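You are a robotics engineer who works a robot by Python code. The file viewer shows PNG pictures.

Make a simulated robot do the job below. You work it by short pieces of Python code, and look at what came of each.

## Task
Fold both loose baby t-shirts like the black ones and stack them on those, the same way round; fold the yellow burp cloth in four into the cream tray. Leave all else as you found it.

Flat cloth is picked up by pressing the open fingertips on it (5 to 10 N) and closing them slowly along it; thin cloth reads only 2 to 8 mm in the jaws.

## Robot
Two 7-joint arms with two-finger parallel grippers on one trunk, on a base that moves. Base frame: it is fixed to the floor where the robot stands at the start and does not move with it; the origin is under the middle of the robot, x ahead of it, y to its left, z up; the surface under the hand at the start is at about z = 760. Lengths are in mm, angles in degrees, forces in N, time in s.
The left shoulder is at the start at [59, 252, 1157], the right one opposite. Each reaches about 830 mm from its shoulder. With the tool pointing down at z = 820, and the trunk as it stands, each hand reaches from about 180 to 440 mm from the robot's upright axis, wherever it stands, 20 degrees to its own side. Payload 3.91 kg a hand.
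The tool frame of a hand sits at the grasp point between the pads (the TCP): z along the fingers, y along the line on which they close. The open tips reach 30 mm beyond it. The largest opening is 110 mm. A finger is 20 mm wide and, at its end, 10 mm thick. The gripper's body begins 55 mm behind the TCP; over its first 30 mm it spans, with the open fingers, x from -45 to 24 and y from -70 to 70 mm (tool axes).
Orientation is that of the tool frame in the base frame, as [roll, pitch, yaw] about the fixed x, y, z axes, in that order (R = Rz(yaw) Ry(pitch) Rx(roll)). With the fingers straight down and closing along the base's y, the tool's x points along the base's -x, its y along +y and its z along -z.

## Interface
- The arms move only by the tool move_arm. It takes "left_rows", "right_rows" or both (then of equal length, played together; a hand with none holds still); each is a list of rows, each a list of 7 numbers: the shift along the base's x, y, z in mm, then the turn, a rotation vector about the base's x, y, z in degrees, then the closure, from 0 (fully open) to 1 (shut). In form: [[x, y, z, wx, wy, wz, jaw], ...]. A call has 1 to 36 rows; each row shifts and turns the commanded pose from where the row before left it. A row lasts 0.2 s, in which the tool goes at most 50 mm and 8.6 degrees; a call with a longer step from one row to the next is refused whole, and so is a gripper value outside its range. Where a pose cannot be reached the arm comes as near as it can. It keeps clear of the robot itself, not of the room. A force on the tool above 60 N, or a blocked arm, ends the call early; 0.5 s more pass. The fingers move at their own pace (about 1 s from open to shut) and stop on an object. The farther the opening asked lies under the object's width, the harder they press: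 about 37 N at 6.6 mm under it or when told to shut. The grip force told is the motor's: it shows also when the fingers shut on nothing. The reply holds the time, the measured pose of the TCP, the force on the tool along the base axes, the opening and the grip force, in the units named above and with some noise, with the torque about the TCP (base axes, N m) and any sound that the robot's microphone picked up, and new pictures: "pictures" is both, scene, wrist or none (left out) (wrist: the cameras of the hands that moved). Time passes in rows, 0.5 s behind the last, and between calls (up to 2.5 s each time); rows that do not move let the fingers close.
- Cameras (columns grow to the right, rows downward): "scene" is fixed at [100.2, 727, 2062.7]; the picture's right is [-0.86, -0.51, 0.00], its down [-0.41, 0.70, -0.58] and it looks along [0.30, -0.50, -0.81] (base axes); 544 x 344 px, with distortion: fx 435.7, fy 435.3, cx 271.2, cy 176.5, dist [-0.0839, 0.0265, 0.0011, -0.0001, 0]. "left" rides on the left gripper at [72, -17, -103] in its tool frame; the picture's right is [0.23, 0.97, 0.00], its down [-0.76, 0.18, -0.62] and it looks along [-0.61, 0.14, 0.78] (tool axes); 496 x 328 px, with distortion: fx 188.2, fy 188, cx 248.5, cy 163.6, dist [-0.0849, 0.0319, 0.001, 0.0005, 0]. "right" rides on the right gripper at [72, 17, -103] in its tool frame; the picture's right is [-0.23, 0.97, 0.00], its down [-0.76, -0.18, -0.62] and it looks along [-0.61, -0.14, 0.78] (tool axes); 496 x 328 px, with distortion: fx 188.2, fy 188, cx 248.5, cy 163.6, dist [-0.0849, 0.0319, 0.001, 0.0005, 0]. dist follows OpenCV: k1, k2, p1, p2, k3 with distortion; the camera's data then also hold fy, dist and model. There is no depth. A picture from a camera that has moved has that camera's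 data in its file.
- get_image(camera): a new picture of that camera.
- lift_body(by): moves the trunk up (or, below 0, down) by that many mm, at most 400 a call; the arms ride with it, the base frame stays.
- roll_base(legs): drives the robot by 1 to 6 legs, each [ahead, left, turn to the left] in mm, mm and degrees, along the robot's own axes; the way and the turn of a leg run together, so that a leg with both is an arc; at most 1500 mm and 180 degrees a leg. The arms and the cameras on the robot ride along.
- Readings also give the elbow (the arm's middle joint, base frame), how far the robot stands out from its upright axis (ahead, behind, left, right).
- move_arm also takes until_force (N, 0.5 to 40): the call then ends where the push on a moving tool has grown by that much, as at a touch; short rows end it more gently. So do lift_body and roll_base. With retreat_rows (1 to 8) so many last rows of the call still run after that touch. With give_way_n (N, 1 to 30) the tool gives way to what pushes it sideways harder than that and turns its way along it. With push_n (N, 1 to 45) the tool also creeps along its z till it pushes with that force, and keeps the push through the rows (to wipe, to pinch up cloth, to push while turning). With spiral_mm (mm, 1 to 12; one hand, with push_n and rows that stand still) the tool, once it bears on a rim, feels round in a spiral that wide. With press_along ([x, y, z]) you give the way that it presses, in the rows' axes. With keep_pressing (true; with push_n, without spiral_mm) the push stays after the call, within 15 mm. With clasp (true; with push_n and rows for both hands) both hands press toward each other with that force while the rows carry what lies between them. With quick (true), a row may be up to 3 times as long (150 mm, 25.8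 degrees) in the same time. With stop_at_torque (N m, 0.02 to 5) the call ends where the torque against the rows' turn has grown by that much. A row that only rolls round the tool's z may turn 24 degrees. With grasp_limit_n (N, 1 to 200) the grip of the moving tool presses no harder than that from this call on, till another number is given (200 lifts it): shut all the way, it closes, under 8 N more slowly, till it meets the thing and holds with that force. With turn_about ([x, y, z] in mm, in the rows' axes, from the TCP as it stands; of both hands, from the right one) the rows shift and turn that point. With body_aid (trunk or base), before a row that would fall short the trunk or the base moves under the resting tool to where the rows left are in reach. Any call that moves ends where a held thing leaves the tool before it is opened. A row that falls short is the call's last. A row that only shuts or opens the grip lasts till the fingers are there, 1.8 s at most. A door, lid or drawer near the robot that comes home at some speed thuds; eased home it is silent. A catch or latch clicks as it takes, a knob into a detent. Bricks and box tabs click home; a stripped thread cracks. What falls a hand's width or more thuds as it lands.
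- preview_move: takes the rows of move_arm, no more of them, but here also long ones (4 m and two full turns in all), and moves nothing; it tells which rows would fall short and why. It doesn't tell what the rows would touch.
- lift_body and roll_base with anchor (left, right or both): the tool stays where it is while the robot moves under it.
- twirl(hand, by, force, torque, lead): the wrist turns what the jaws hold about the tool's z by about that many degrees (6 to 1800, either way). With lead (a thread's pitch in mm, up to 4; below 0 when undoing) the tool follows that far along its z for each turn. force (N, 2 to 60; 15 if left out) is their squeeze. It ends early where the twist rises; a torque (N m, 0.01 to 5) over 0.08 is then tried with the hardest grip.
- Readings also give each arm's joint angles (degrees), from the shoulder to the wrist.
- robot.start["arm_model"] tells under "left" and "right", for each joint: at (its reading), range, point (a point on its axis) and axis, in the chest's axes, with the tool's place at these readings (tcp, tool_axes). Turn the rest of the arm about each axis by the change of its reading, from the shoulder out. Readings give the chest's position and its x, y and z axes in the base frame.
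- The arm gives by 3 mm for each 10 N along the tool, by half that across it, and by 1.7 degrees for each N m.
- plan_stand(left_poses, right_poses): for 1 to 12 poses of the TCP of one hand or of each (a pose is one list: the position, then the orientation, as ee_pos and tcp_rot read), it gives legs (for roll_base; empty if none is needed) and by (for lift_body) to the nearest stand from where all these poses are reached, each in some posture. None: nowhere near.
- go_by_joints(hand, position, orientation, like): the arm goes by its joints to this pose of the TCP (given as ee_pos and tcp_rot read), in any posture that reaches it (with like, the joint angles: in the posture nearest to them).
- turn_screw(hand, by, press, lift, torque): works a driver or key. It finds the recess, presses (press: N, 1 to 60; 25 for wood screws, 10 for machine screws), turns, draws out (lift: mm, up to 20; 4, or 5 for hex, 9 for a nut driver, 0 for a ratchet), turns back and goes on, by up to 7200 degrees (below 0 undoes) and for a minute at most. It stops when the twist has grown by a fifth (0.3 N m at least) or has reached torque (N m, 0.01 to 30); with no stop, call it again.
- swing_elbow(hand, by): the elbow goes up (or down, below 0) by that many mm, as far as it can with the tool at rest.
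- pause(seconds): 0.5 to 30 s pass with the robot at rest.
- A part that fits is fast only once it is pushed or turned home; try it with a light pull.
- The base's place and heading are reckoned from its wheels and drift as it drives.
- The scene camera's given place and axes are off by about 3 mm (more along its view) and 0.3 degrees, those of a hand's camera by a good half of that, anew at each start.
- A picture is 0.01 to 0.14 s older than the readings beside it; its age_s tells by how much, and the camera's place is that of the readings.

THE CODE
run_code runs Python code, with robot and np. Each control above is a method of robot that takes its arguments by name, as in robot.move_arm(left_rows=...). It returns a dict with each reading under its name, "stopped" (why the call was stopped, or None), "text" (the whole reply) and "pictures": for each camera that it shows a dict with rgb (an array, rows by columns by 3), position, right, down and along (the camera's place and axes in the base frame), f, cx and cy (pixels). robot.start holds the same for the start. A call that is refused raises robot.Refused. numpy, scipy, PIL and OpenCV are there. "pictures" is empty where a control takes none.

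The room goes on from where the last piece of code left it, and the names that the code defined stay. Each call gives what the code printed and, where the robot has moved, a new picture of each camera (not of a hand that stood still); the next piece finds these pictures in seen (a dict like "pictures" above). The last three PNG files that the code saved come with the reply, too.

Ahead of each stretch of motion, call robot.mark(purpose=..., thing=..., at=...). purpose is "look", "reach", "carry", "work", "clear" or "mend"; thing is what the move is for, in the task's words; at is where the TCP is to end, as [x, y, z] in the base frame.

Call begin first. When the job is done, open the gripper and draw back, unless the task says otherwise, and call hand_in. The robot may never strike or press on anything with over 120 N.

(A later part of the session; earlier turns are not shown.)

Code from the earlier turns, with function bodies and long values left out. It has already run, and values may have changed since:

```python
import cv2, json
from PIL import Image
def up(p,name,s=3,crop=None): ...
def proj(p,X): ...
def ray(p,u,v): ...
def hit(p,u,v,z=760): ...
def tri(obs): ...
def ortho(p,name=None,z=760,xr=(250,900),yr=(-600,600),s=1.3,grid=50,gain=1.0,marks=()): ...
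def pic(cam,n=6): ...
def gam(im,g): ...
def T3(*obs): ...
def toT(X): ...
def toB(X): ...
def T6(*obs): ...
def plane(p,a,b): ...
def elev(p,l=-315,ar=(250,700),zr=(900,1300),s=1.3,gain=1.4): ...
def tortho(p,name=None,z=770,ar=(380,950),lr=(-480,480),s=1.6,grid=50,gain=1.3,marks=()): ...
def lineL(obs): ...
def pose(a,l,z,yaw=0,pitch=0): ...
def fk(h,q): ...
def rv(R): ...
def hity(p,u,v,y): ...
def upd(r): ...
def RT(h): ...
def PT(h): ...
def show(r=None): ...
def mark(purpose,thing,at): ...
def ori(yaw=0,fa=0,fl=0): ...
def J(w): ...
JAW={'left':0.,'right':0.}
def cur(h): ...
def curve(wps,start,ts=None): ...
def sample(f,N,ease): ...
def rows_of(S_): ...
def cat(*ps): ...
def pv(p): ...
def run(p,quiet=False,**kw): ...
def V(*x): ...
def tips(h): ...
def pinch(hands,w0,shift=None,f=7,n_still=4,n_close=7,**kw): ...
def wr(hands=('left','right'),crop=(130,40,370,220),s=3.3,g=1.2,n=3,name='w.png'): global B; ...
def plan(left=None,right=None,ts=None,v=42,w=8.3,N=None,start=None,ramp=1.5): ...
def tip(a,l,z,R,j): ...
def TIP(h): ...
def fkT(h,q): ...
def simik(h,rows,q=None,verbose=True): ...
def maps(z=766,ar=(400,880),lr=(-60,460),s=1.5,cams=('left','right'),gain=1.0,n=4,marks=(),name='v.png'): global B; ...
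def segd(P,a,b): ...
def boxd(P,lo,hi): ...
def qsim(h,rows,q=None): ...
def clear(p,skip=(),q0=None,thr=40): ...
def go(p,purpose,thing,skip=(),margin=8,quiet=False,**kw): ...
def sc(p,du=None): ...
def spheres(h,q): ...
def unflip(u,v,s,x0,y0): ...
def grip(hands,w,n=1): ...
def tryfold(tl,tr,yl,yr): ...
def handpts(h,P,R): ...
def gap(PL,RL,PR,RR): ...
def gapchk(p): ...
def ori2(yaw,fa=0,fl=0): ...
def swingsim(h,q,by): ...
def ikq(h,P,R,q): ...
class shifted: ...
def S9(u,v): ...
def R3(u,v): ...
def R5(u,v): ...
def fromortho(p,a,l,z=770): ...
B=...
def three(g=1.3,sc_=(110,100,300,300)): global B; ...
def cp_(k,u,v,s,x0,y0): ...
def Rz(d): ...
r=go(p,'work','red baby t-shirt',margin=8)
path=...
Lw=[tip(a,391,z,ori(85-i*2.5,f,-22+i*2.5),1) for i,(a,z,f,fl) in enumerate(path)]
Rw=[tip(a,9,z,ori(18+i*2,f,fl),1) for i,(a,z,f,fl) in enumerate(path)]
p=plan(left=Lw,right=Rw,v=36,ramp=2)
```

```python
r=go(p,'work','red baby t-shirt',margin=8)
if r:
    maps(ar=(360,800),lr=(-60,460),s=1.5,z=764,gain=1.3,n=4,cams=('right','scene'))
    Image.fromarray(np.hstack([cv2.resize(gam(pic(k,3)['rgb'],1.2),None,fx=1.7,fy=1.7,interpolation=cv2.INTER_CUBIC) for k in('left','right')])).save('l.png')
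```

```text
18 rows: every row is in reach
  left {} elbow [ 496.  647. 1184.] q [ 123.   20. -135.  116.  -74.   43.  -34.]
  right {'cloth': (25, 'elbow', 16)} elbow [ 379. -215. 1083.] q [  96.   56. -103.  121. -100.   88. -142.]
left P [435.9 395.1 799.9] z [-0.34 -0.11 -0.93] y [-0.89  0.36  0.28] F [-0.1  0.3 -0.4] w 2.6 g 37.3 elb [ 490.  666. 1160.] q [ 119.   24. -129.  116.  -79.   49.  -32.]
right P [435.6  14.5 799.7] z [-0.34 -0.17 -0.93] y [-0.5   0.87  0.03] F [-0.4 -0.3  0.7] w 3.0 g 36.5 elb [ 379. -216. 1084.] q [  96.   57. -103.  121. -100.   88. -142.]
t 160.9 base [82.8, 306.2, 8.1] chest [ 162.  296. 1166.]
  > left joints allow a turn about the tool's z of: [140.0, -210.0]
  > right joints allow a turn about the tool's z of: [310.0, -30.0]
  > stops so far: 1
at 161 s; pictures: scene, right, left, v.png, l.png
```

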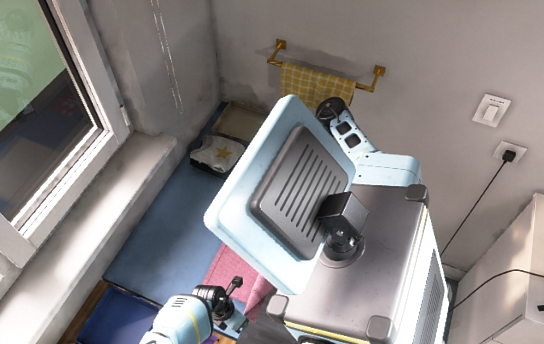

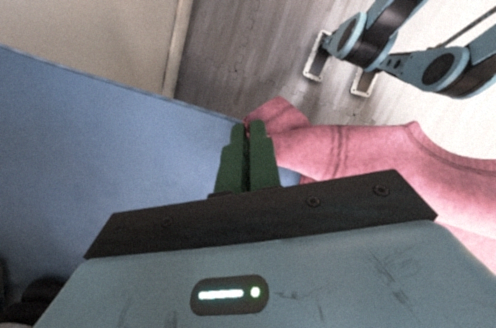

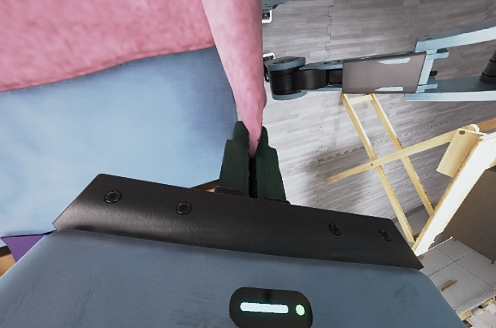

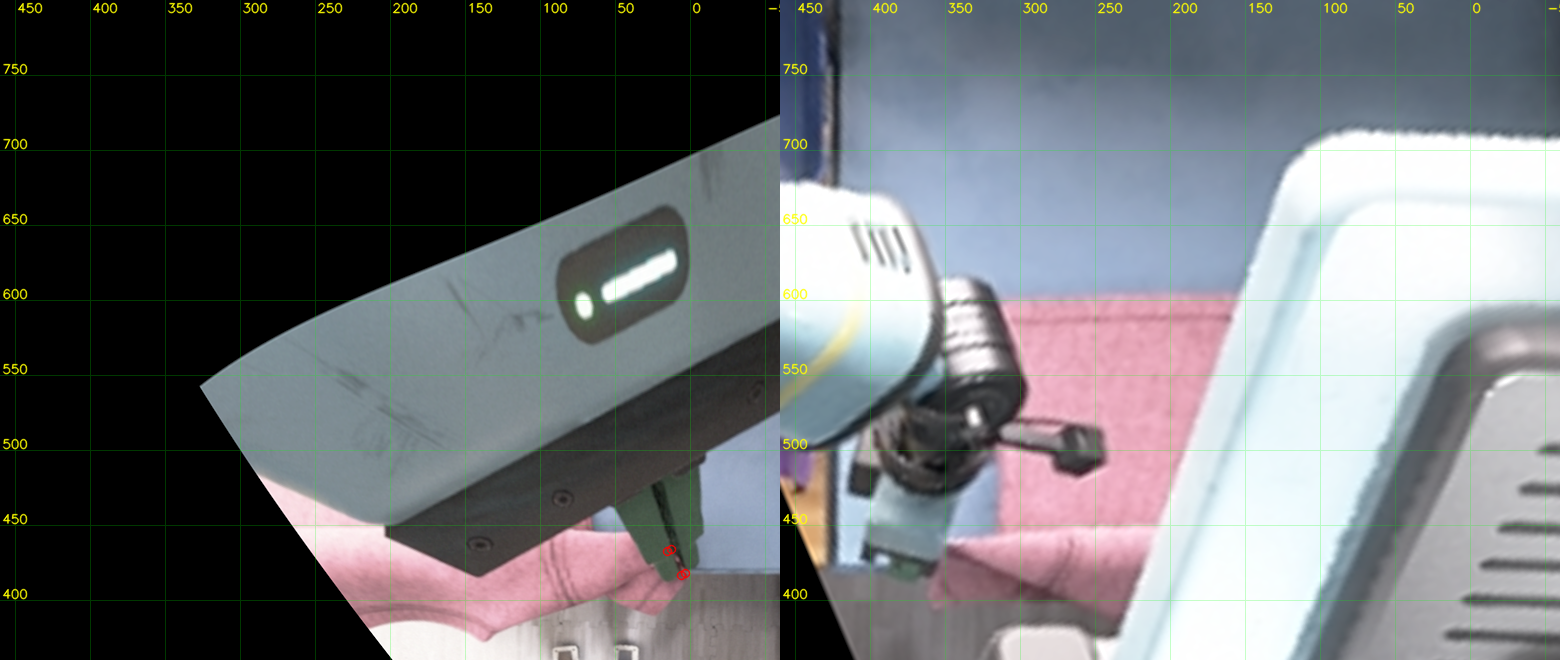

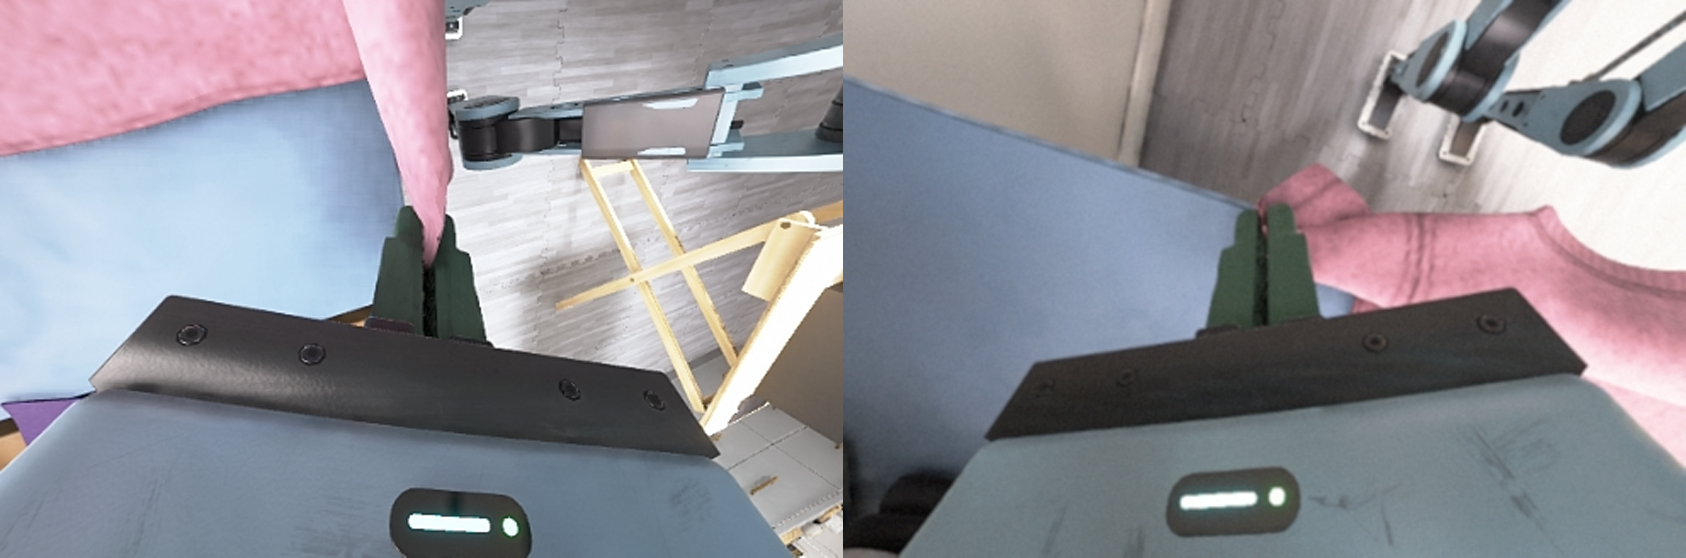

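```python
def both(path,lL=391,lR=9):
    return ([tip(a,lL,z,ori(yl,f,fll),1) for a,z,f,yl,fll,yr,flr in path],[tip(a,lR,z,ori(yr,f,flr),1) for a,z,f,yl,fll,yr,flr in path])
up_=[(455,880,-18,72,-8,28,-10),(570,1010,0,76,-10,24,-6),(720,1052,24,80,-12,20,0),(808,1040,38,80,-12,16,2)]
lay=[(782,985,34,78,-12,17,2),(695,905,16,76,-10,20,-2),(588,858,0,74,-8,24,-8),(592,836,0,73,-8,24,-8),(630,800,2,72,-8,24,-6),(662,776,4,70,-6,24,-5)]
Lw,Rw=both(up_); pA=plan(left=Lw,right=Rw,v=38,ramp=2.5); e={'left':Lw[-1],'right':Rw[-1]}
Lw,Rw=both(lay); pB=plan(left=Lw,right=Rw,v=28,ramp=1.5,start=e)
p=cat(pA,pB)
r=go(p,'mend','red baby t-shirt',margin=8)
if r:
    maps(ar=(400,880),lr=(-60,460),s=1.5,z=764,gain=1.3,n=4,cams=('right','scene'))
    Image.fromarray(np.hstack([cv2.resize(gam(pic(k,3)['rgb'],1.2),None,fx=1.7,fy=1.7,interpolation=cv2.INTER_CUBIC) for k in('left','right')])).save('l.png')
```

```text
32 rows: every row is in reach
  left {} elbow [ 502.  629. 1162.] q [ 119.   18. -126.   85.  -83.   49.  -47.]
  right {'rail': (36, 'elbow', 6), 'cloth': (18, 'elbow', 5)} elbow [ 428. -170. 1086.] q [  99.   45.  -96.   91. -108.   75. -154.]
left P [660.9 394.  806.2] z [ 0.06 -0.11 -0.99] y [-0.94  0.34 -0.1 ] F [-0.1  0.5 -0.3] w 2.6 g 36.8 elb [ 502.  630. 1159.] q [ 118.   18. -125.   84.  -83.   50.  -48.]
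right P [660.4  11.9 806.1] z [ 0.07 -0.09 -0.99] y [-0.4   0.91 -0.11] F [-0.3 -0.4  0. ] w 3.0 g 37.0 elb [ 428. -169. 1083.] q [  98.   45.  -94.   90. -109.   76. -154.]
t 168.2 base [82.8, 306.2, 8.1] chest [ 162.  296. 1166.]
  > left joints allow a turn about the tool's z of: [120.0, -220.0]
  > right joints allow a turn about the tool's z of: [360.0, -20.0]
  > stops so far: 1
at 169 s; pictures: scene, right, left, v.png, l.png
```

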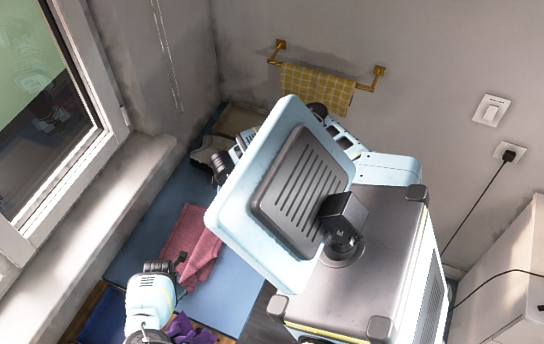

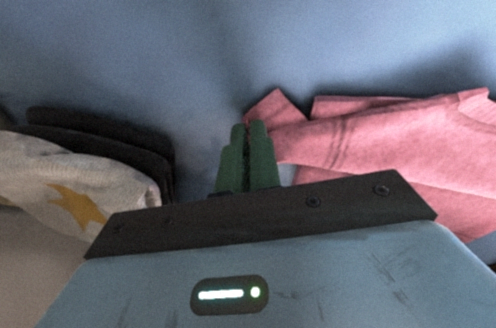

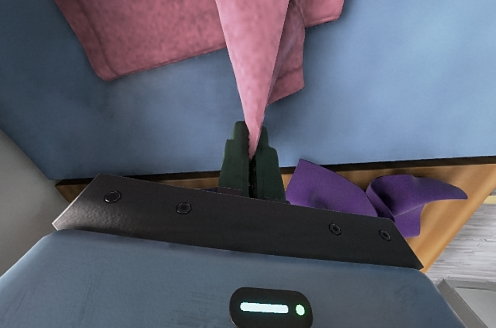

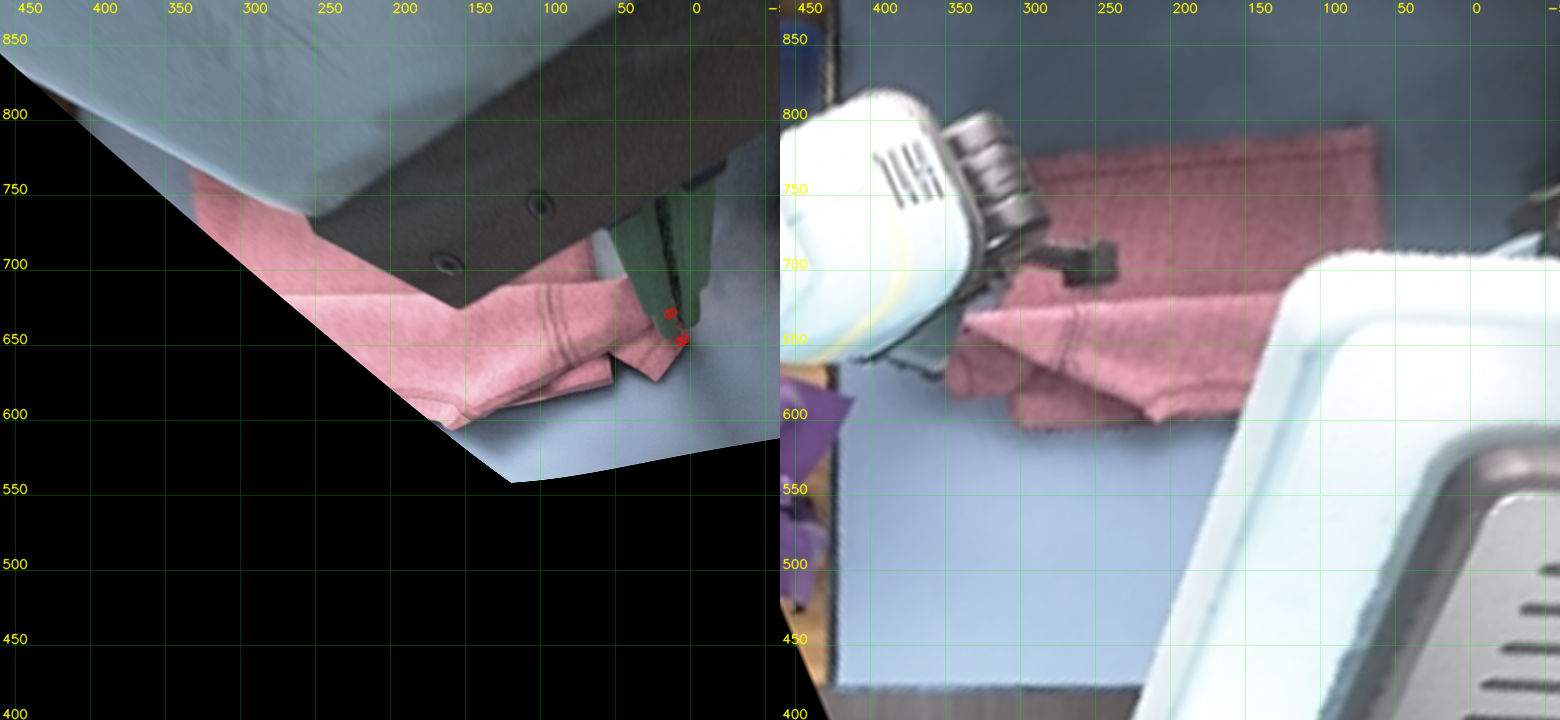

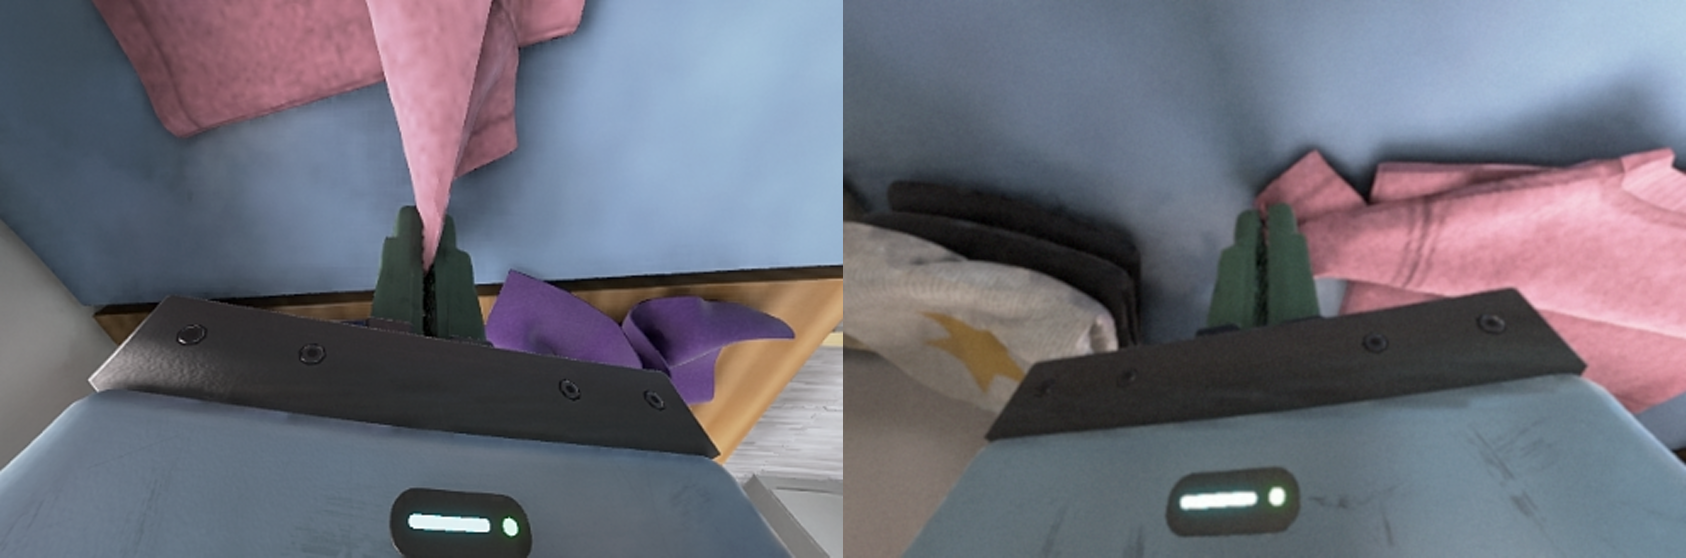

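```python
sl=[(615,774,-4,69,-5,25,-7),(570,772,-9,68,-5,26,-9),(524,771,-12,67,-5,27,-10)]
Lw,Rw=both(sl,393,7); p=plan(left=Lw,right=Rw,v=18)
r=go(p,'work','red baby t-shirt',margin=6)
if r:
    maps(ar=(400,880),lr=(-60,460),s=1.5,z=764,gain=1.3,n=4,cams=('right','scene'))
    Image.fromarray(np.hstack([cv2.resize(gam(pic(k,3)['rgb'],1.2),None,fx=1.7,fy=1.7,interpolation=cv2.INTER_CUBIC) for k in('left','right')])).save('l.png')
```

```text
9 rows: every row is in reach
  left {} elbow [ 495.  654. 1162.] q [ 119.   22. -126.  102.  -78.   54.  -43.]
  right {} elbow [ 402. -195. 1082.] q [  96.   51.  -98.  108. -103.   88. -147.]
left P [530.4 395.6 800.3] z [-0.2  -0.09 -0.98] y [-0.91  0.39  0.15] F [ 0.4  0.5 -0.6] w 2.6 g 36.9 elb [ 496.  652. 1165.] q [ 119.   22. -127.  102.  -78.   53.  -42.]
right P [530.1  11.9 800.4] z [-0.21 -0.18 -0.96] y [-0.47  0.88 -0.06] F [-0.1 -0.3  0.2] w 3.0 g 37.3 elb [ 404. -194. 1084.] q [  98.   51.  -99.  108. -102.   87. -147.]
t 170.9 base [82.8, 306.2, 8.1] chest [ 162.  296. 1166.]
  > left joints allow a turn about the tool's z of: [130.0, -220.0]
  > right joints allow a turn about the tool's z of: [320.0, -20.0]
  > stops so far: 1
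at 171 s; pictures: scene, right, left, v.png, l.png
```

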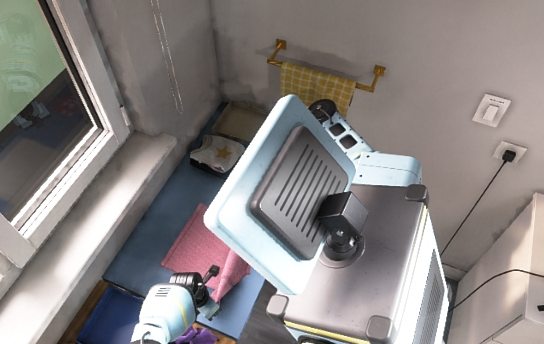

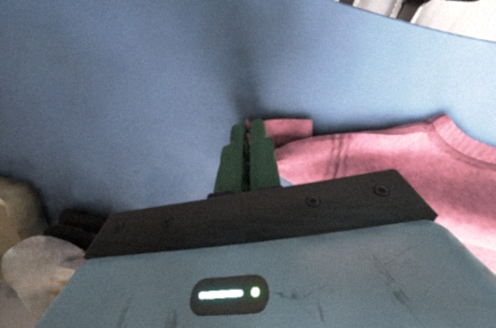

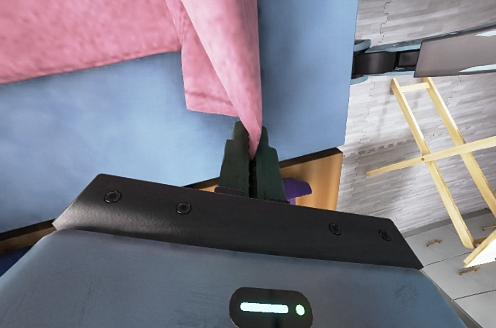

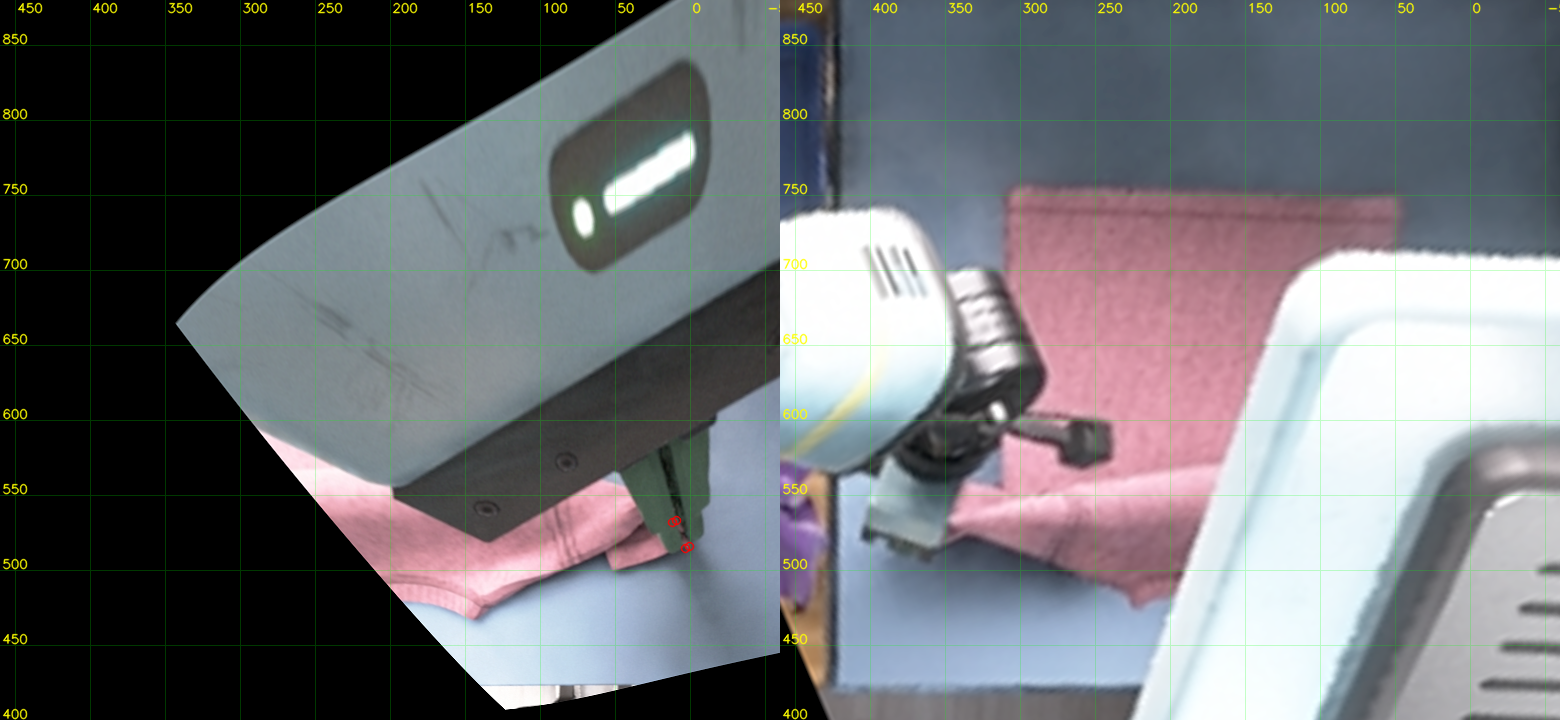

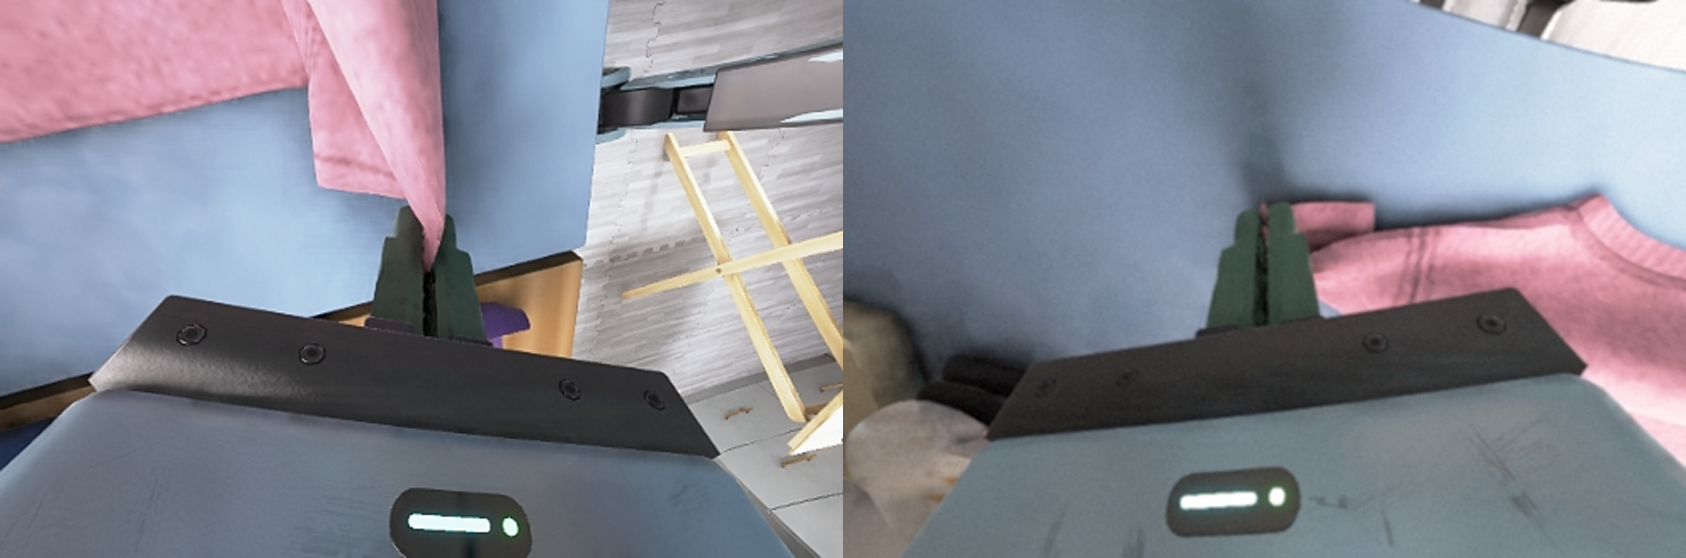

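```python
oL=ori(67,-12,-5);oR=ori(27,-12,-10)
pa=plan(left=[tip(523,395,771,oL,J(22))],right=[tip(523,5,771,oR,J(22))],N=2)
e={'left':tip(523,395,771,oL,J(22)),'right':tip(523,5,771,oR,J(22))}
pb=plan(left=[tip(520,398,815,ori(62,-8,-4),J(30)),tip(470,320,890,ori(20,0,0),J(100))],
        right=[tip(522,8,815,ori(25,-8,-10),J(30)),tip(620,170,900,ori(5,4,0),J(100))],start=e)
p=cat(pa,pb); gapchk(p)
r=go(p,'clear','red baby t-shirt',margin=6)
if r:
    mark('reach','red baby t-shirt',PT('left')+V(60,-66,0))
    r=upd(robot.roll_base(legs=[[60,-66,0]])); show(r)
    maps(ar=(400,880),lr=(-60,460),s=1.5,z=764,gain=1.3,n=5,cams=('left','right'))
```

```text
hand gap 63 row 11
11 rows: every row is in reach
  left {} elbow [ 494.  590. 1258.] q [ 135.   11. -118.  120.  -83.   60.  -59.]
  right {'cloth': (34, 'elbow', 5)} elbow [ 476. -110. 1122.] q [ 108.   33.  -88.  104. -100.   89. -114.]
left P [469.3 320.1 919.8] z [-0.  0. -1.] y [-0.34  0.94  0.  ] F [-0.1  0.6 -0.3] w 100.3 g 0.1 elb [ 494.  591. 1255.] q [ 134.   11. -117.  120.  -83.   61.  -59.]
right P [617.4 170.4 929.4] z [ 0.07  0.   -1.  ] y [-0.09  1.   -0.  ] F [-0.3 -0.8  0.1] w 99.9 g 0.0 elb [ 476. -111. 1123.] q [ 108.   33.  -88.  104. -100.   88. -114.]
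t 173.6 base [82.8, 306.2, 8.1] chest [ 162.  296. 1166.]
  > left joints allow a turn about the tool's z of: [110.0, -250.0]
  > right joints allow a turn about the tool's z of: [290.0, -60.0]
  > stops so far: 1
left P [532.  253.7 919.4] z [-0.  0. -1.] y [-0.34  0.94  0.  ] F [0.1 0.6 0. ] w 100.3 g 0.1 elb [ 556.  525. 1255.] q [ 134.   12. -117.  120.  -83.   61.  -59.]
right P [680.  103.6 928.7] z [ 0.07  0.   -1.  ] y [-0.09  1.   -0.  ] F [-0.1 -0.6 -0.3] w 99.9 g 0.1 elb [ 537. -178. 1123.] q [ 108.   33.  -88.  104. -100.   88. -114.]
t 175.2 base [154.5, 252.7, 8.1] chest [ 224.  230. 1166.]
  > stops so far: 1
at 175 s; pictures: scene, right, left, v.png
```

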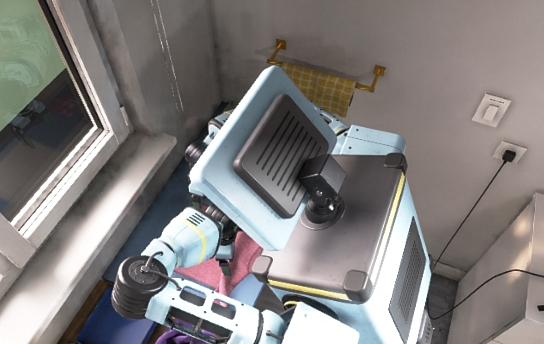

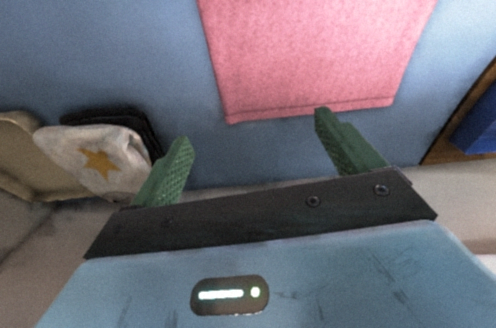

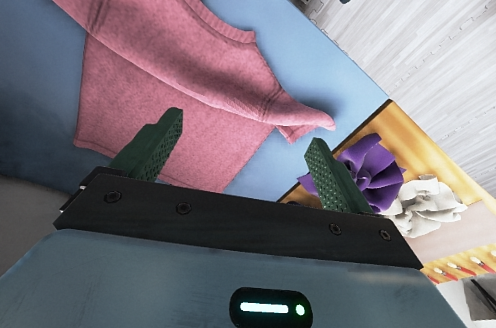

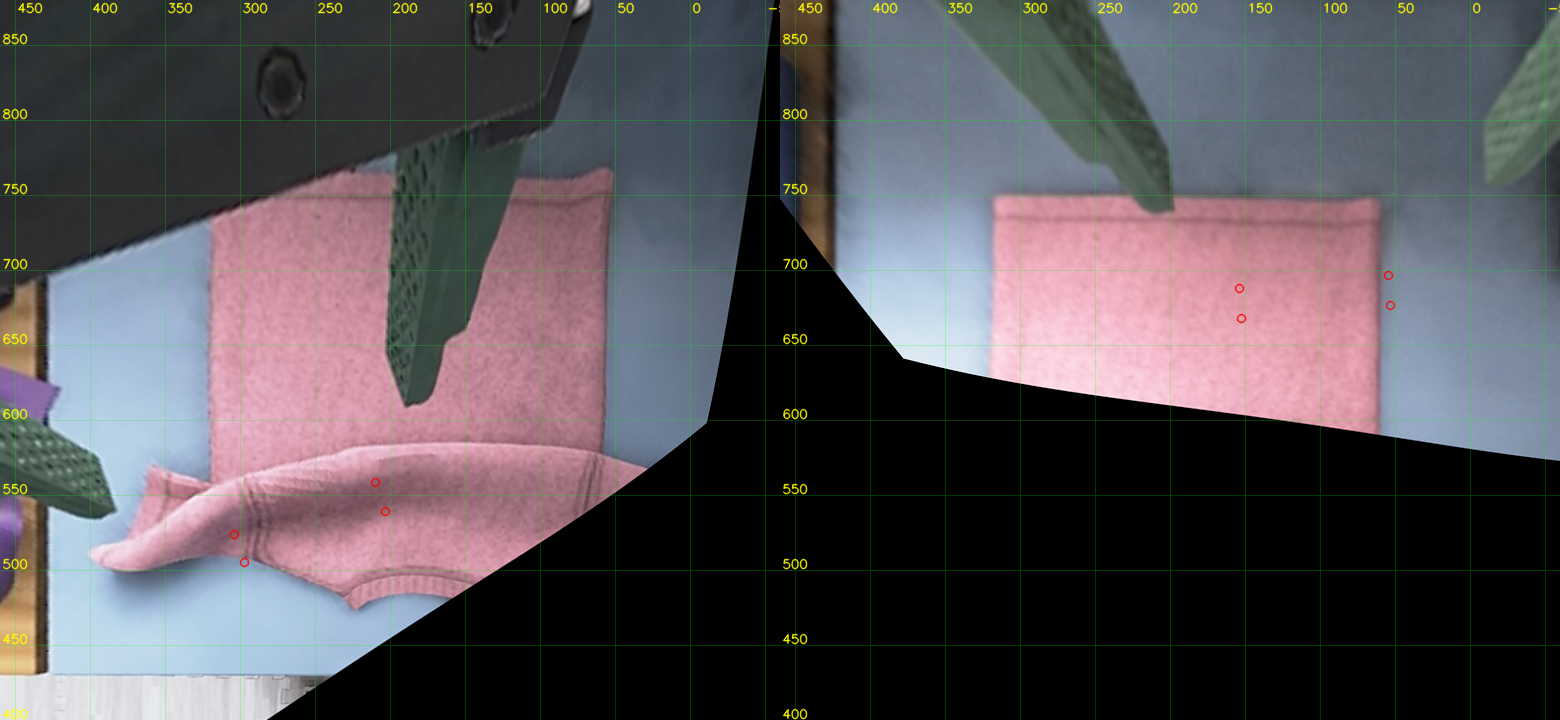

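```python
p=plan(left=[tip(508,195,825,ori(5,0,0),J(90)),tip(503,180,771,ori(0,0,0),J(90))],right=[tip(718,170,825,ori(0,5,0),J(100)),tip(726,190,769,ori(0,5,0),J(100))])
gapchk(p)
r=go(p,'reach','red baby t-shirt',margin=0,quiet=True)
if r:
    n=7
    rowsL=[[0,0,0,0,0,0,J(90)]]*3+[list(toB(V(-53/n,0,0)))+[0,0,0,J(90)]]*n
    rowsR=[[0,0,0,0,0,0,J(100)]]*3+[list(toB(V(15/n,0,0)))+[0,0,0,J(100)]]*n
    mark('work','red baby t-shirt',V(450,180,791))
    r=run({'left_rows':rowsL,'right_rows':rowsR},push_n=4)
    maps(ar=(380,860),lr=(-60,460),s=1.5,z=764,gain=1.3,n=4,cams=('right','scene'))
```

```text
hand gap 21 row 2
6 rows: every row is in reach
  left {} elbow [ 569.  424. 1169.] q [ 120.   -6. -124.  106.  -95.   55.  -68.]
  right {} elbow [ 559.  -73. 1056.] q [  97.   14.  -94.   78. -110.   77. -113.]
left P [449.1 180.2 791.8] z [ 0.01 -0.   -1.  ] y [ 0.  1. -0.] F [0.4 1.  2.8] w 89.2 g 0.1 elb [ 564.  405. 1159.] q [ 118.  -10. -125.  112. -102.   56.  -56.]
right P [739.  190.5 788.3] z [ 0.09  0.   -1.  ] y [-0.  1. -0.] F [-1.1 -0.8  4.6] w 99.9 g 0.1 elb [ 558.  -59. 1051.] q [  96.   12.  -94.   72. -110.   75. -117.]
t 179.4 base [154.7, 252.5, 8.1] chest [ 223.  230. 1166.]
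  > left joints allow a turn about the tool's z of: [90.0, -260.0]
  > right joints allow a turn about the tool's z of: [310.0, -50.0]
  > stops so far: 1
at 180 s; pictures: scene, right, left, v.png
```

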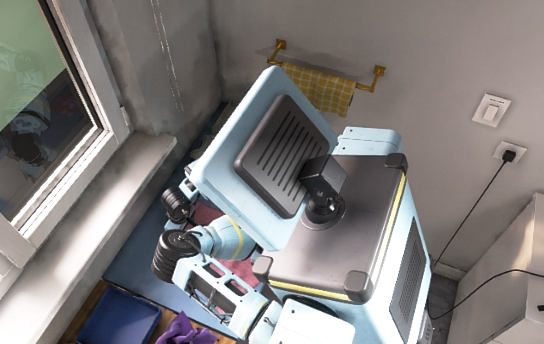

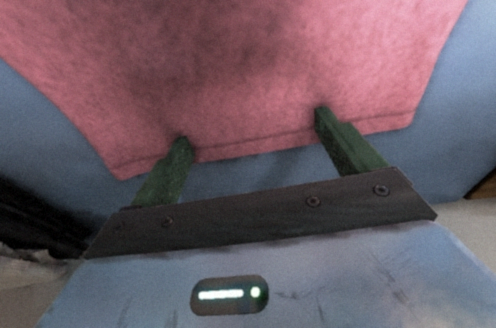

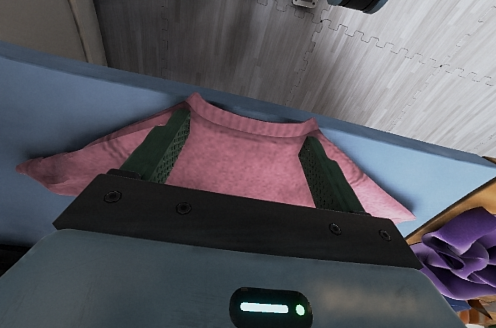

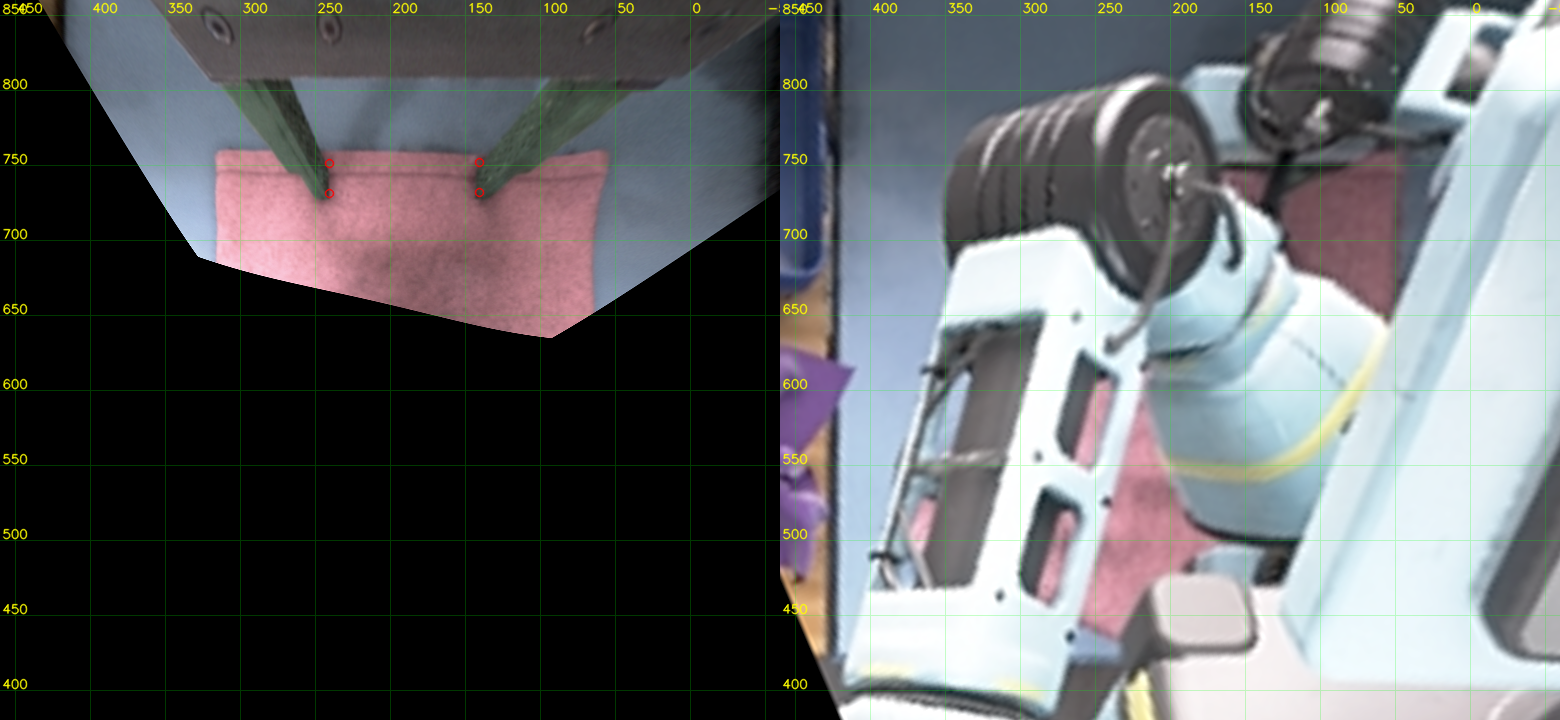

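```python
import inspect
print(JAW)
for h in ('left','right'): print(h, PT(h).round(1), TIP(h).round(1))
three()
```

```text
{'left': 0.18181818181818177, 'right': 0.09090909090909094}
left [449.1 180.2 791.8] [449.2 180.1 761.8]
right [739.  190.5 788.3] [741.6 190.5 758.4]
at 180 s; pictures: l.png, r.png, s.png
```

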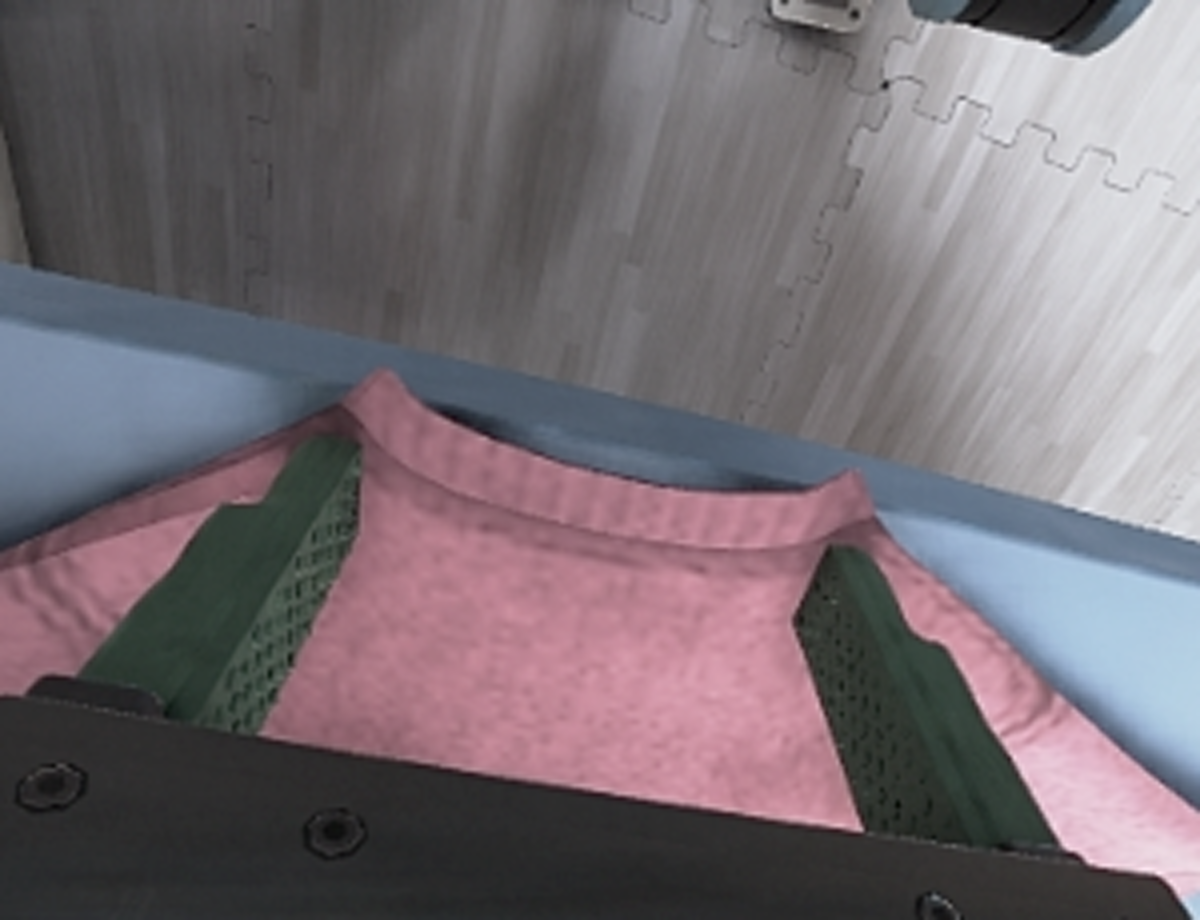

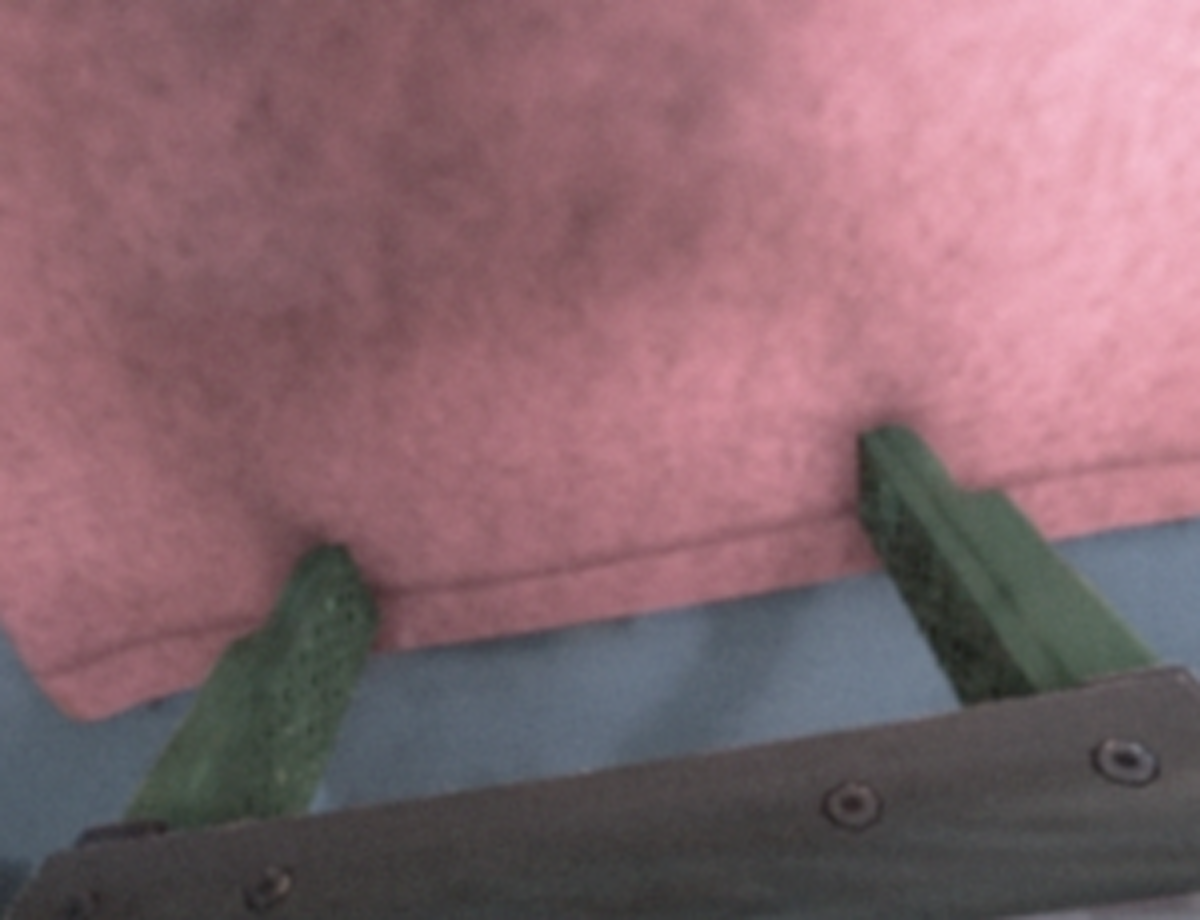

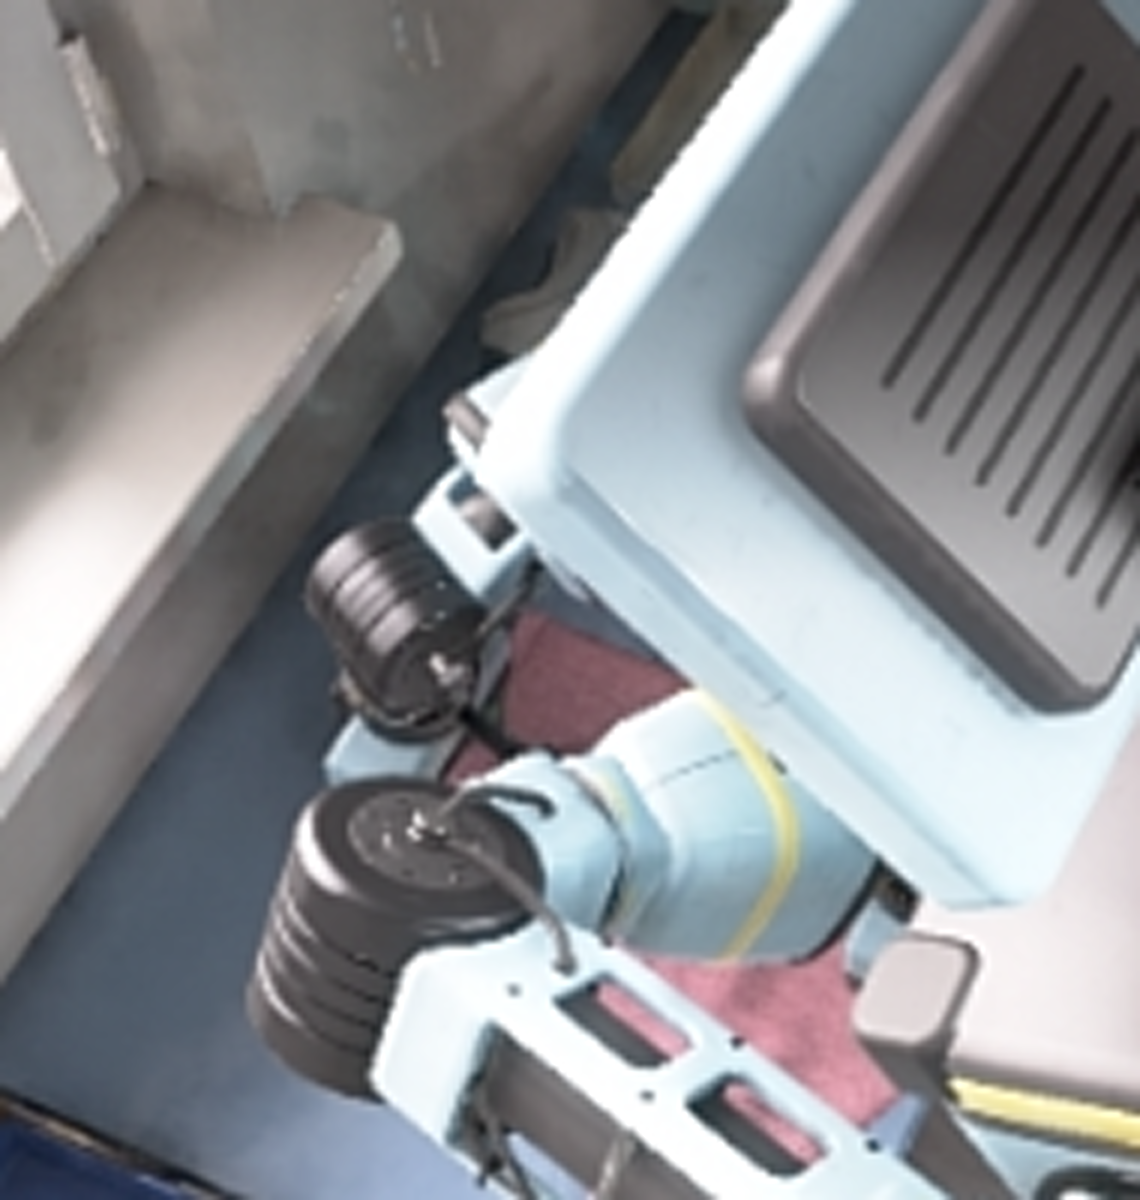

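```python
p=plan(left=[tip(452,172,800,ori(0),J(80)),tip(480,110,870,ori(20),J(44))],
       right=[tip(742,185,795,ori(0,5,0),J(90)),tip(745,85,850,ori(0,5,0),J(44))])
print(gapchk(p))
r=go(p,'reach','red t-shirt, right cuff and hem corner',skip=('table',))
maps(z=766,ar=(400,860),lr=(-100,460),s=1.5)
```

```text
hand gap 94 row 6
94
6 rows: every row is in reach
  left {} elbow [ 554.  384. 1211.] q [ 126.  -13. -110.  102.  -83.   66.  -49.]
  right {} elbow [ 542. -161. 1102.] q [ 104.   30.  -89.   88. -104.   82. -121.]
left P [480.2 109.8 898.8] z [-0.01 -0.   -1.  ] y [-0.34  0.94  0.  ] F [ 0.4  1.  -0.3] w 43.3 g 0.1 elb [ 556.  384. 1209.] q [ 126.  -13. -110.  102.  -83.   66.  -49.]
right P [742.2  84.9 879.1] z [ 0.09  0.   -1.  ] y [0.01 1.   0.  ] F [-0.1 -0.4  0. ] w 44.4 g 0.0 elb [ 542. -162. 1100.] q [ 104.   30.  -89.   89. -104.   82. -120.]
t 181.5 base [154.7, 252.5, 8.1] chest [ 224.  230. 1166.]
  > left joints allow a turn about the tool's z of: [120.0, -40.0]
  > right joints allow a turn about the tool's z of: [310.0, -50.0]
  > stops so far: 1
at 182 s; pictures: scene, right, left, v.png
```

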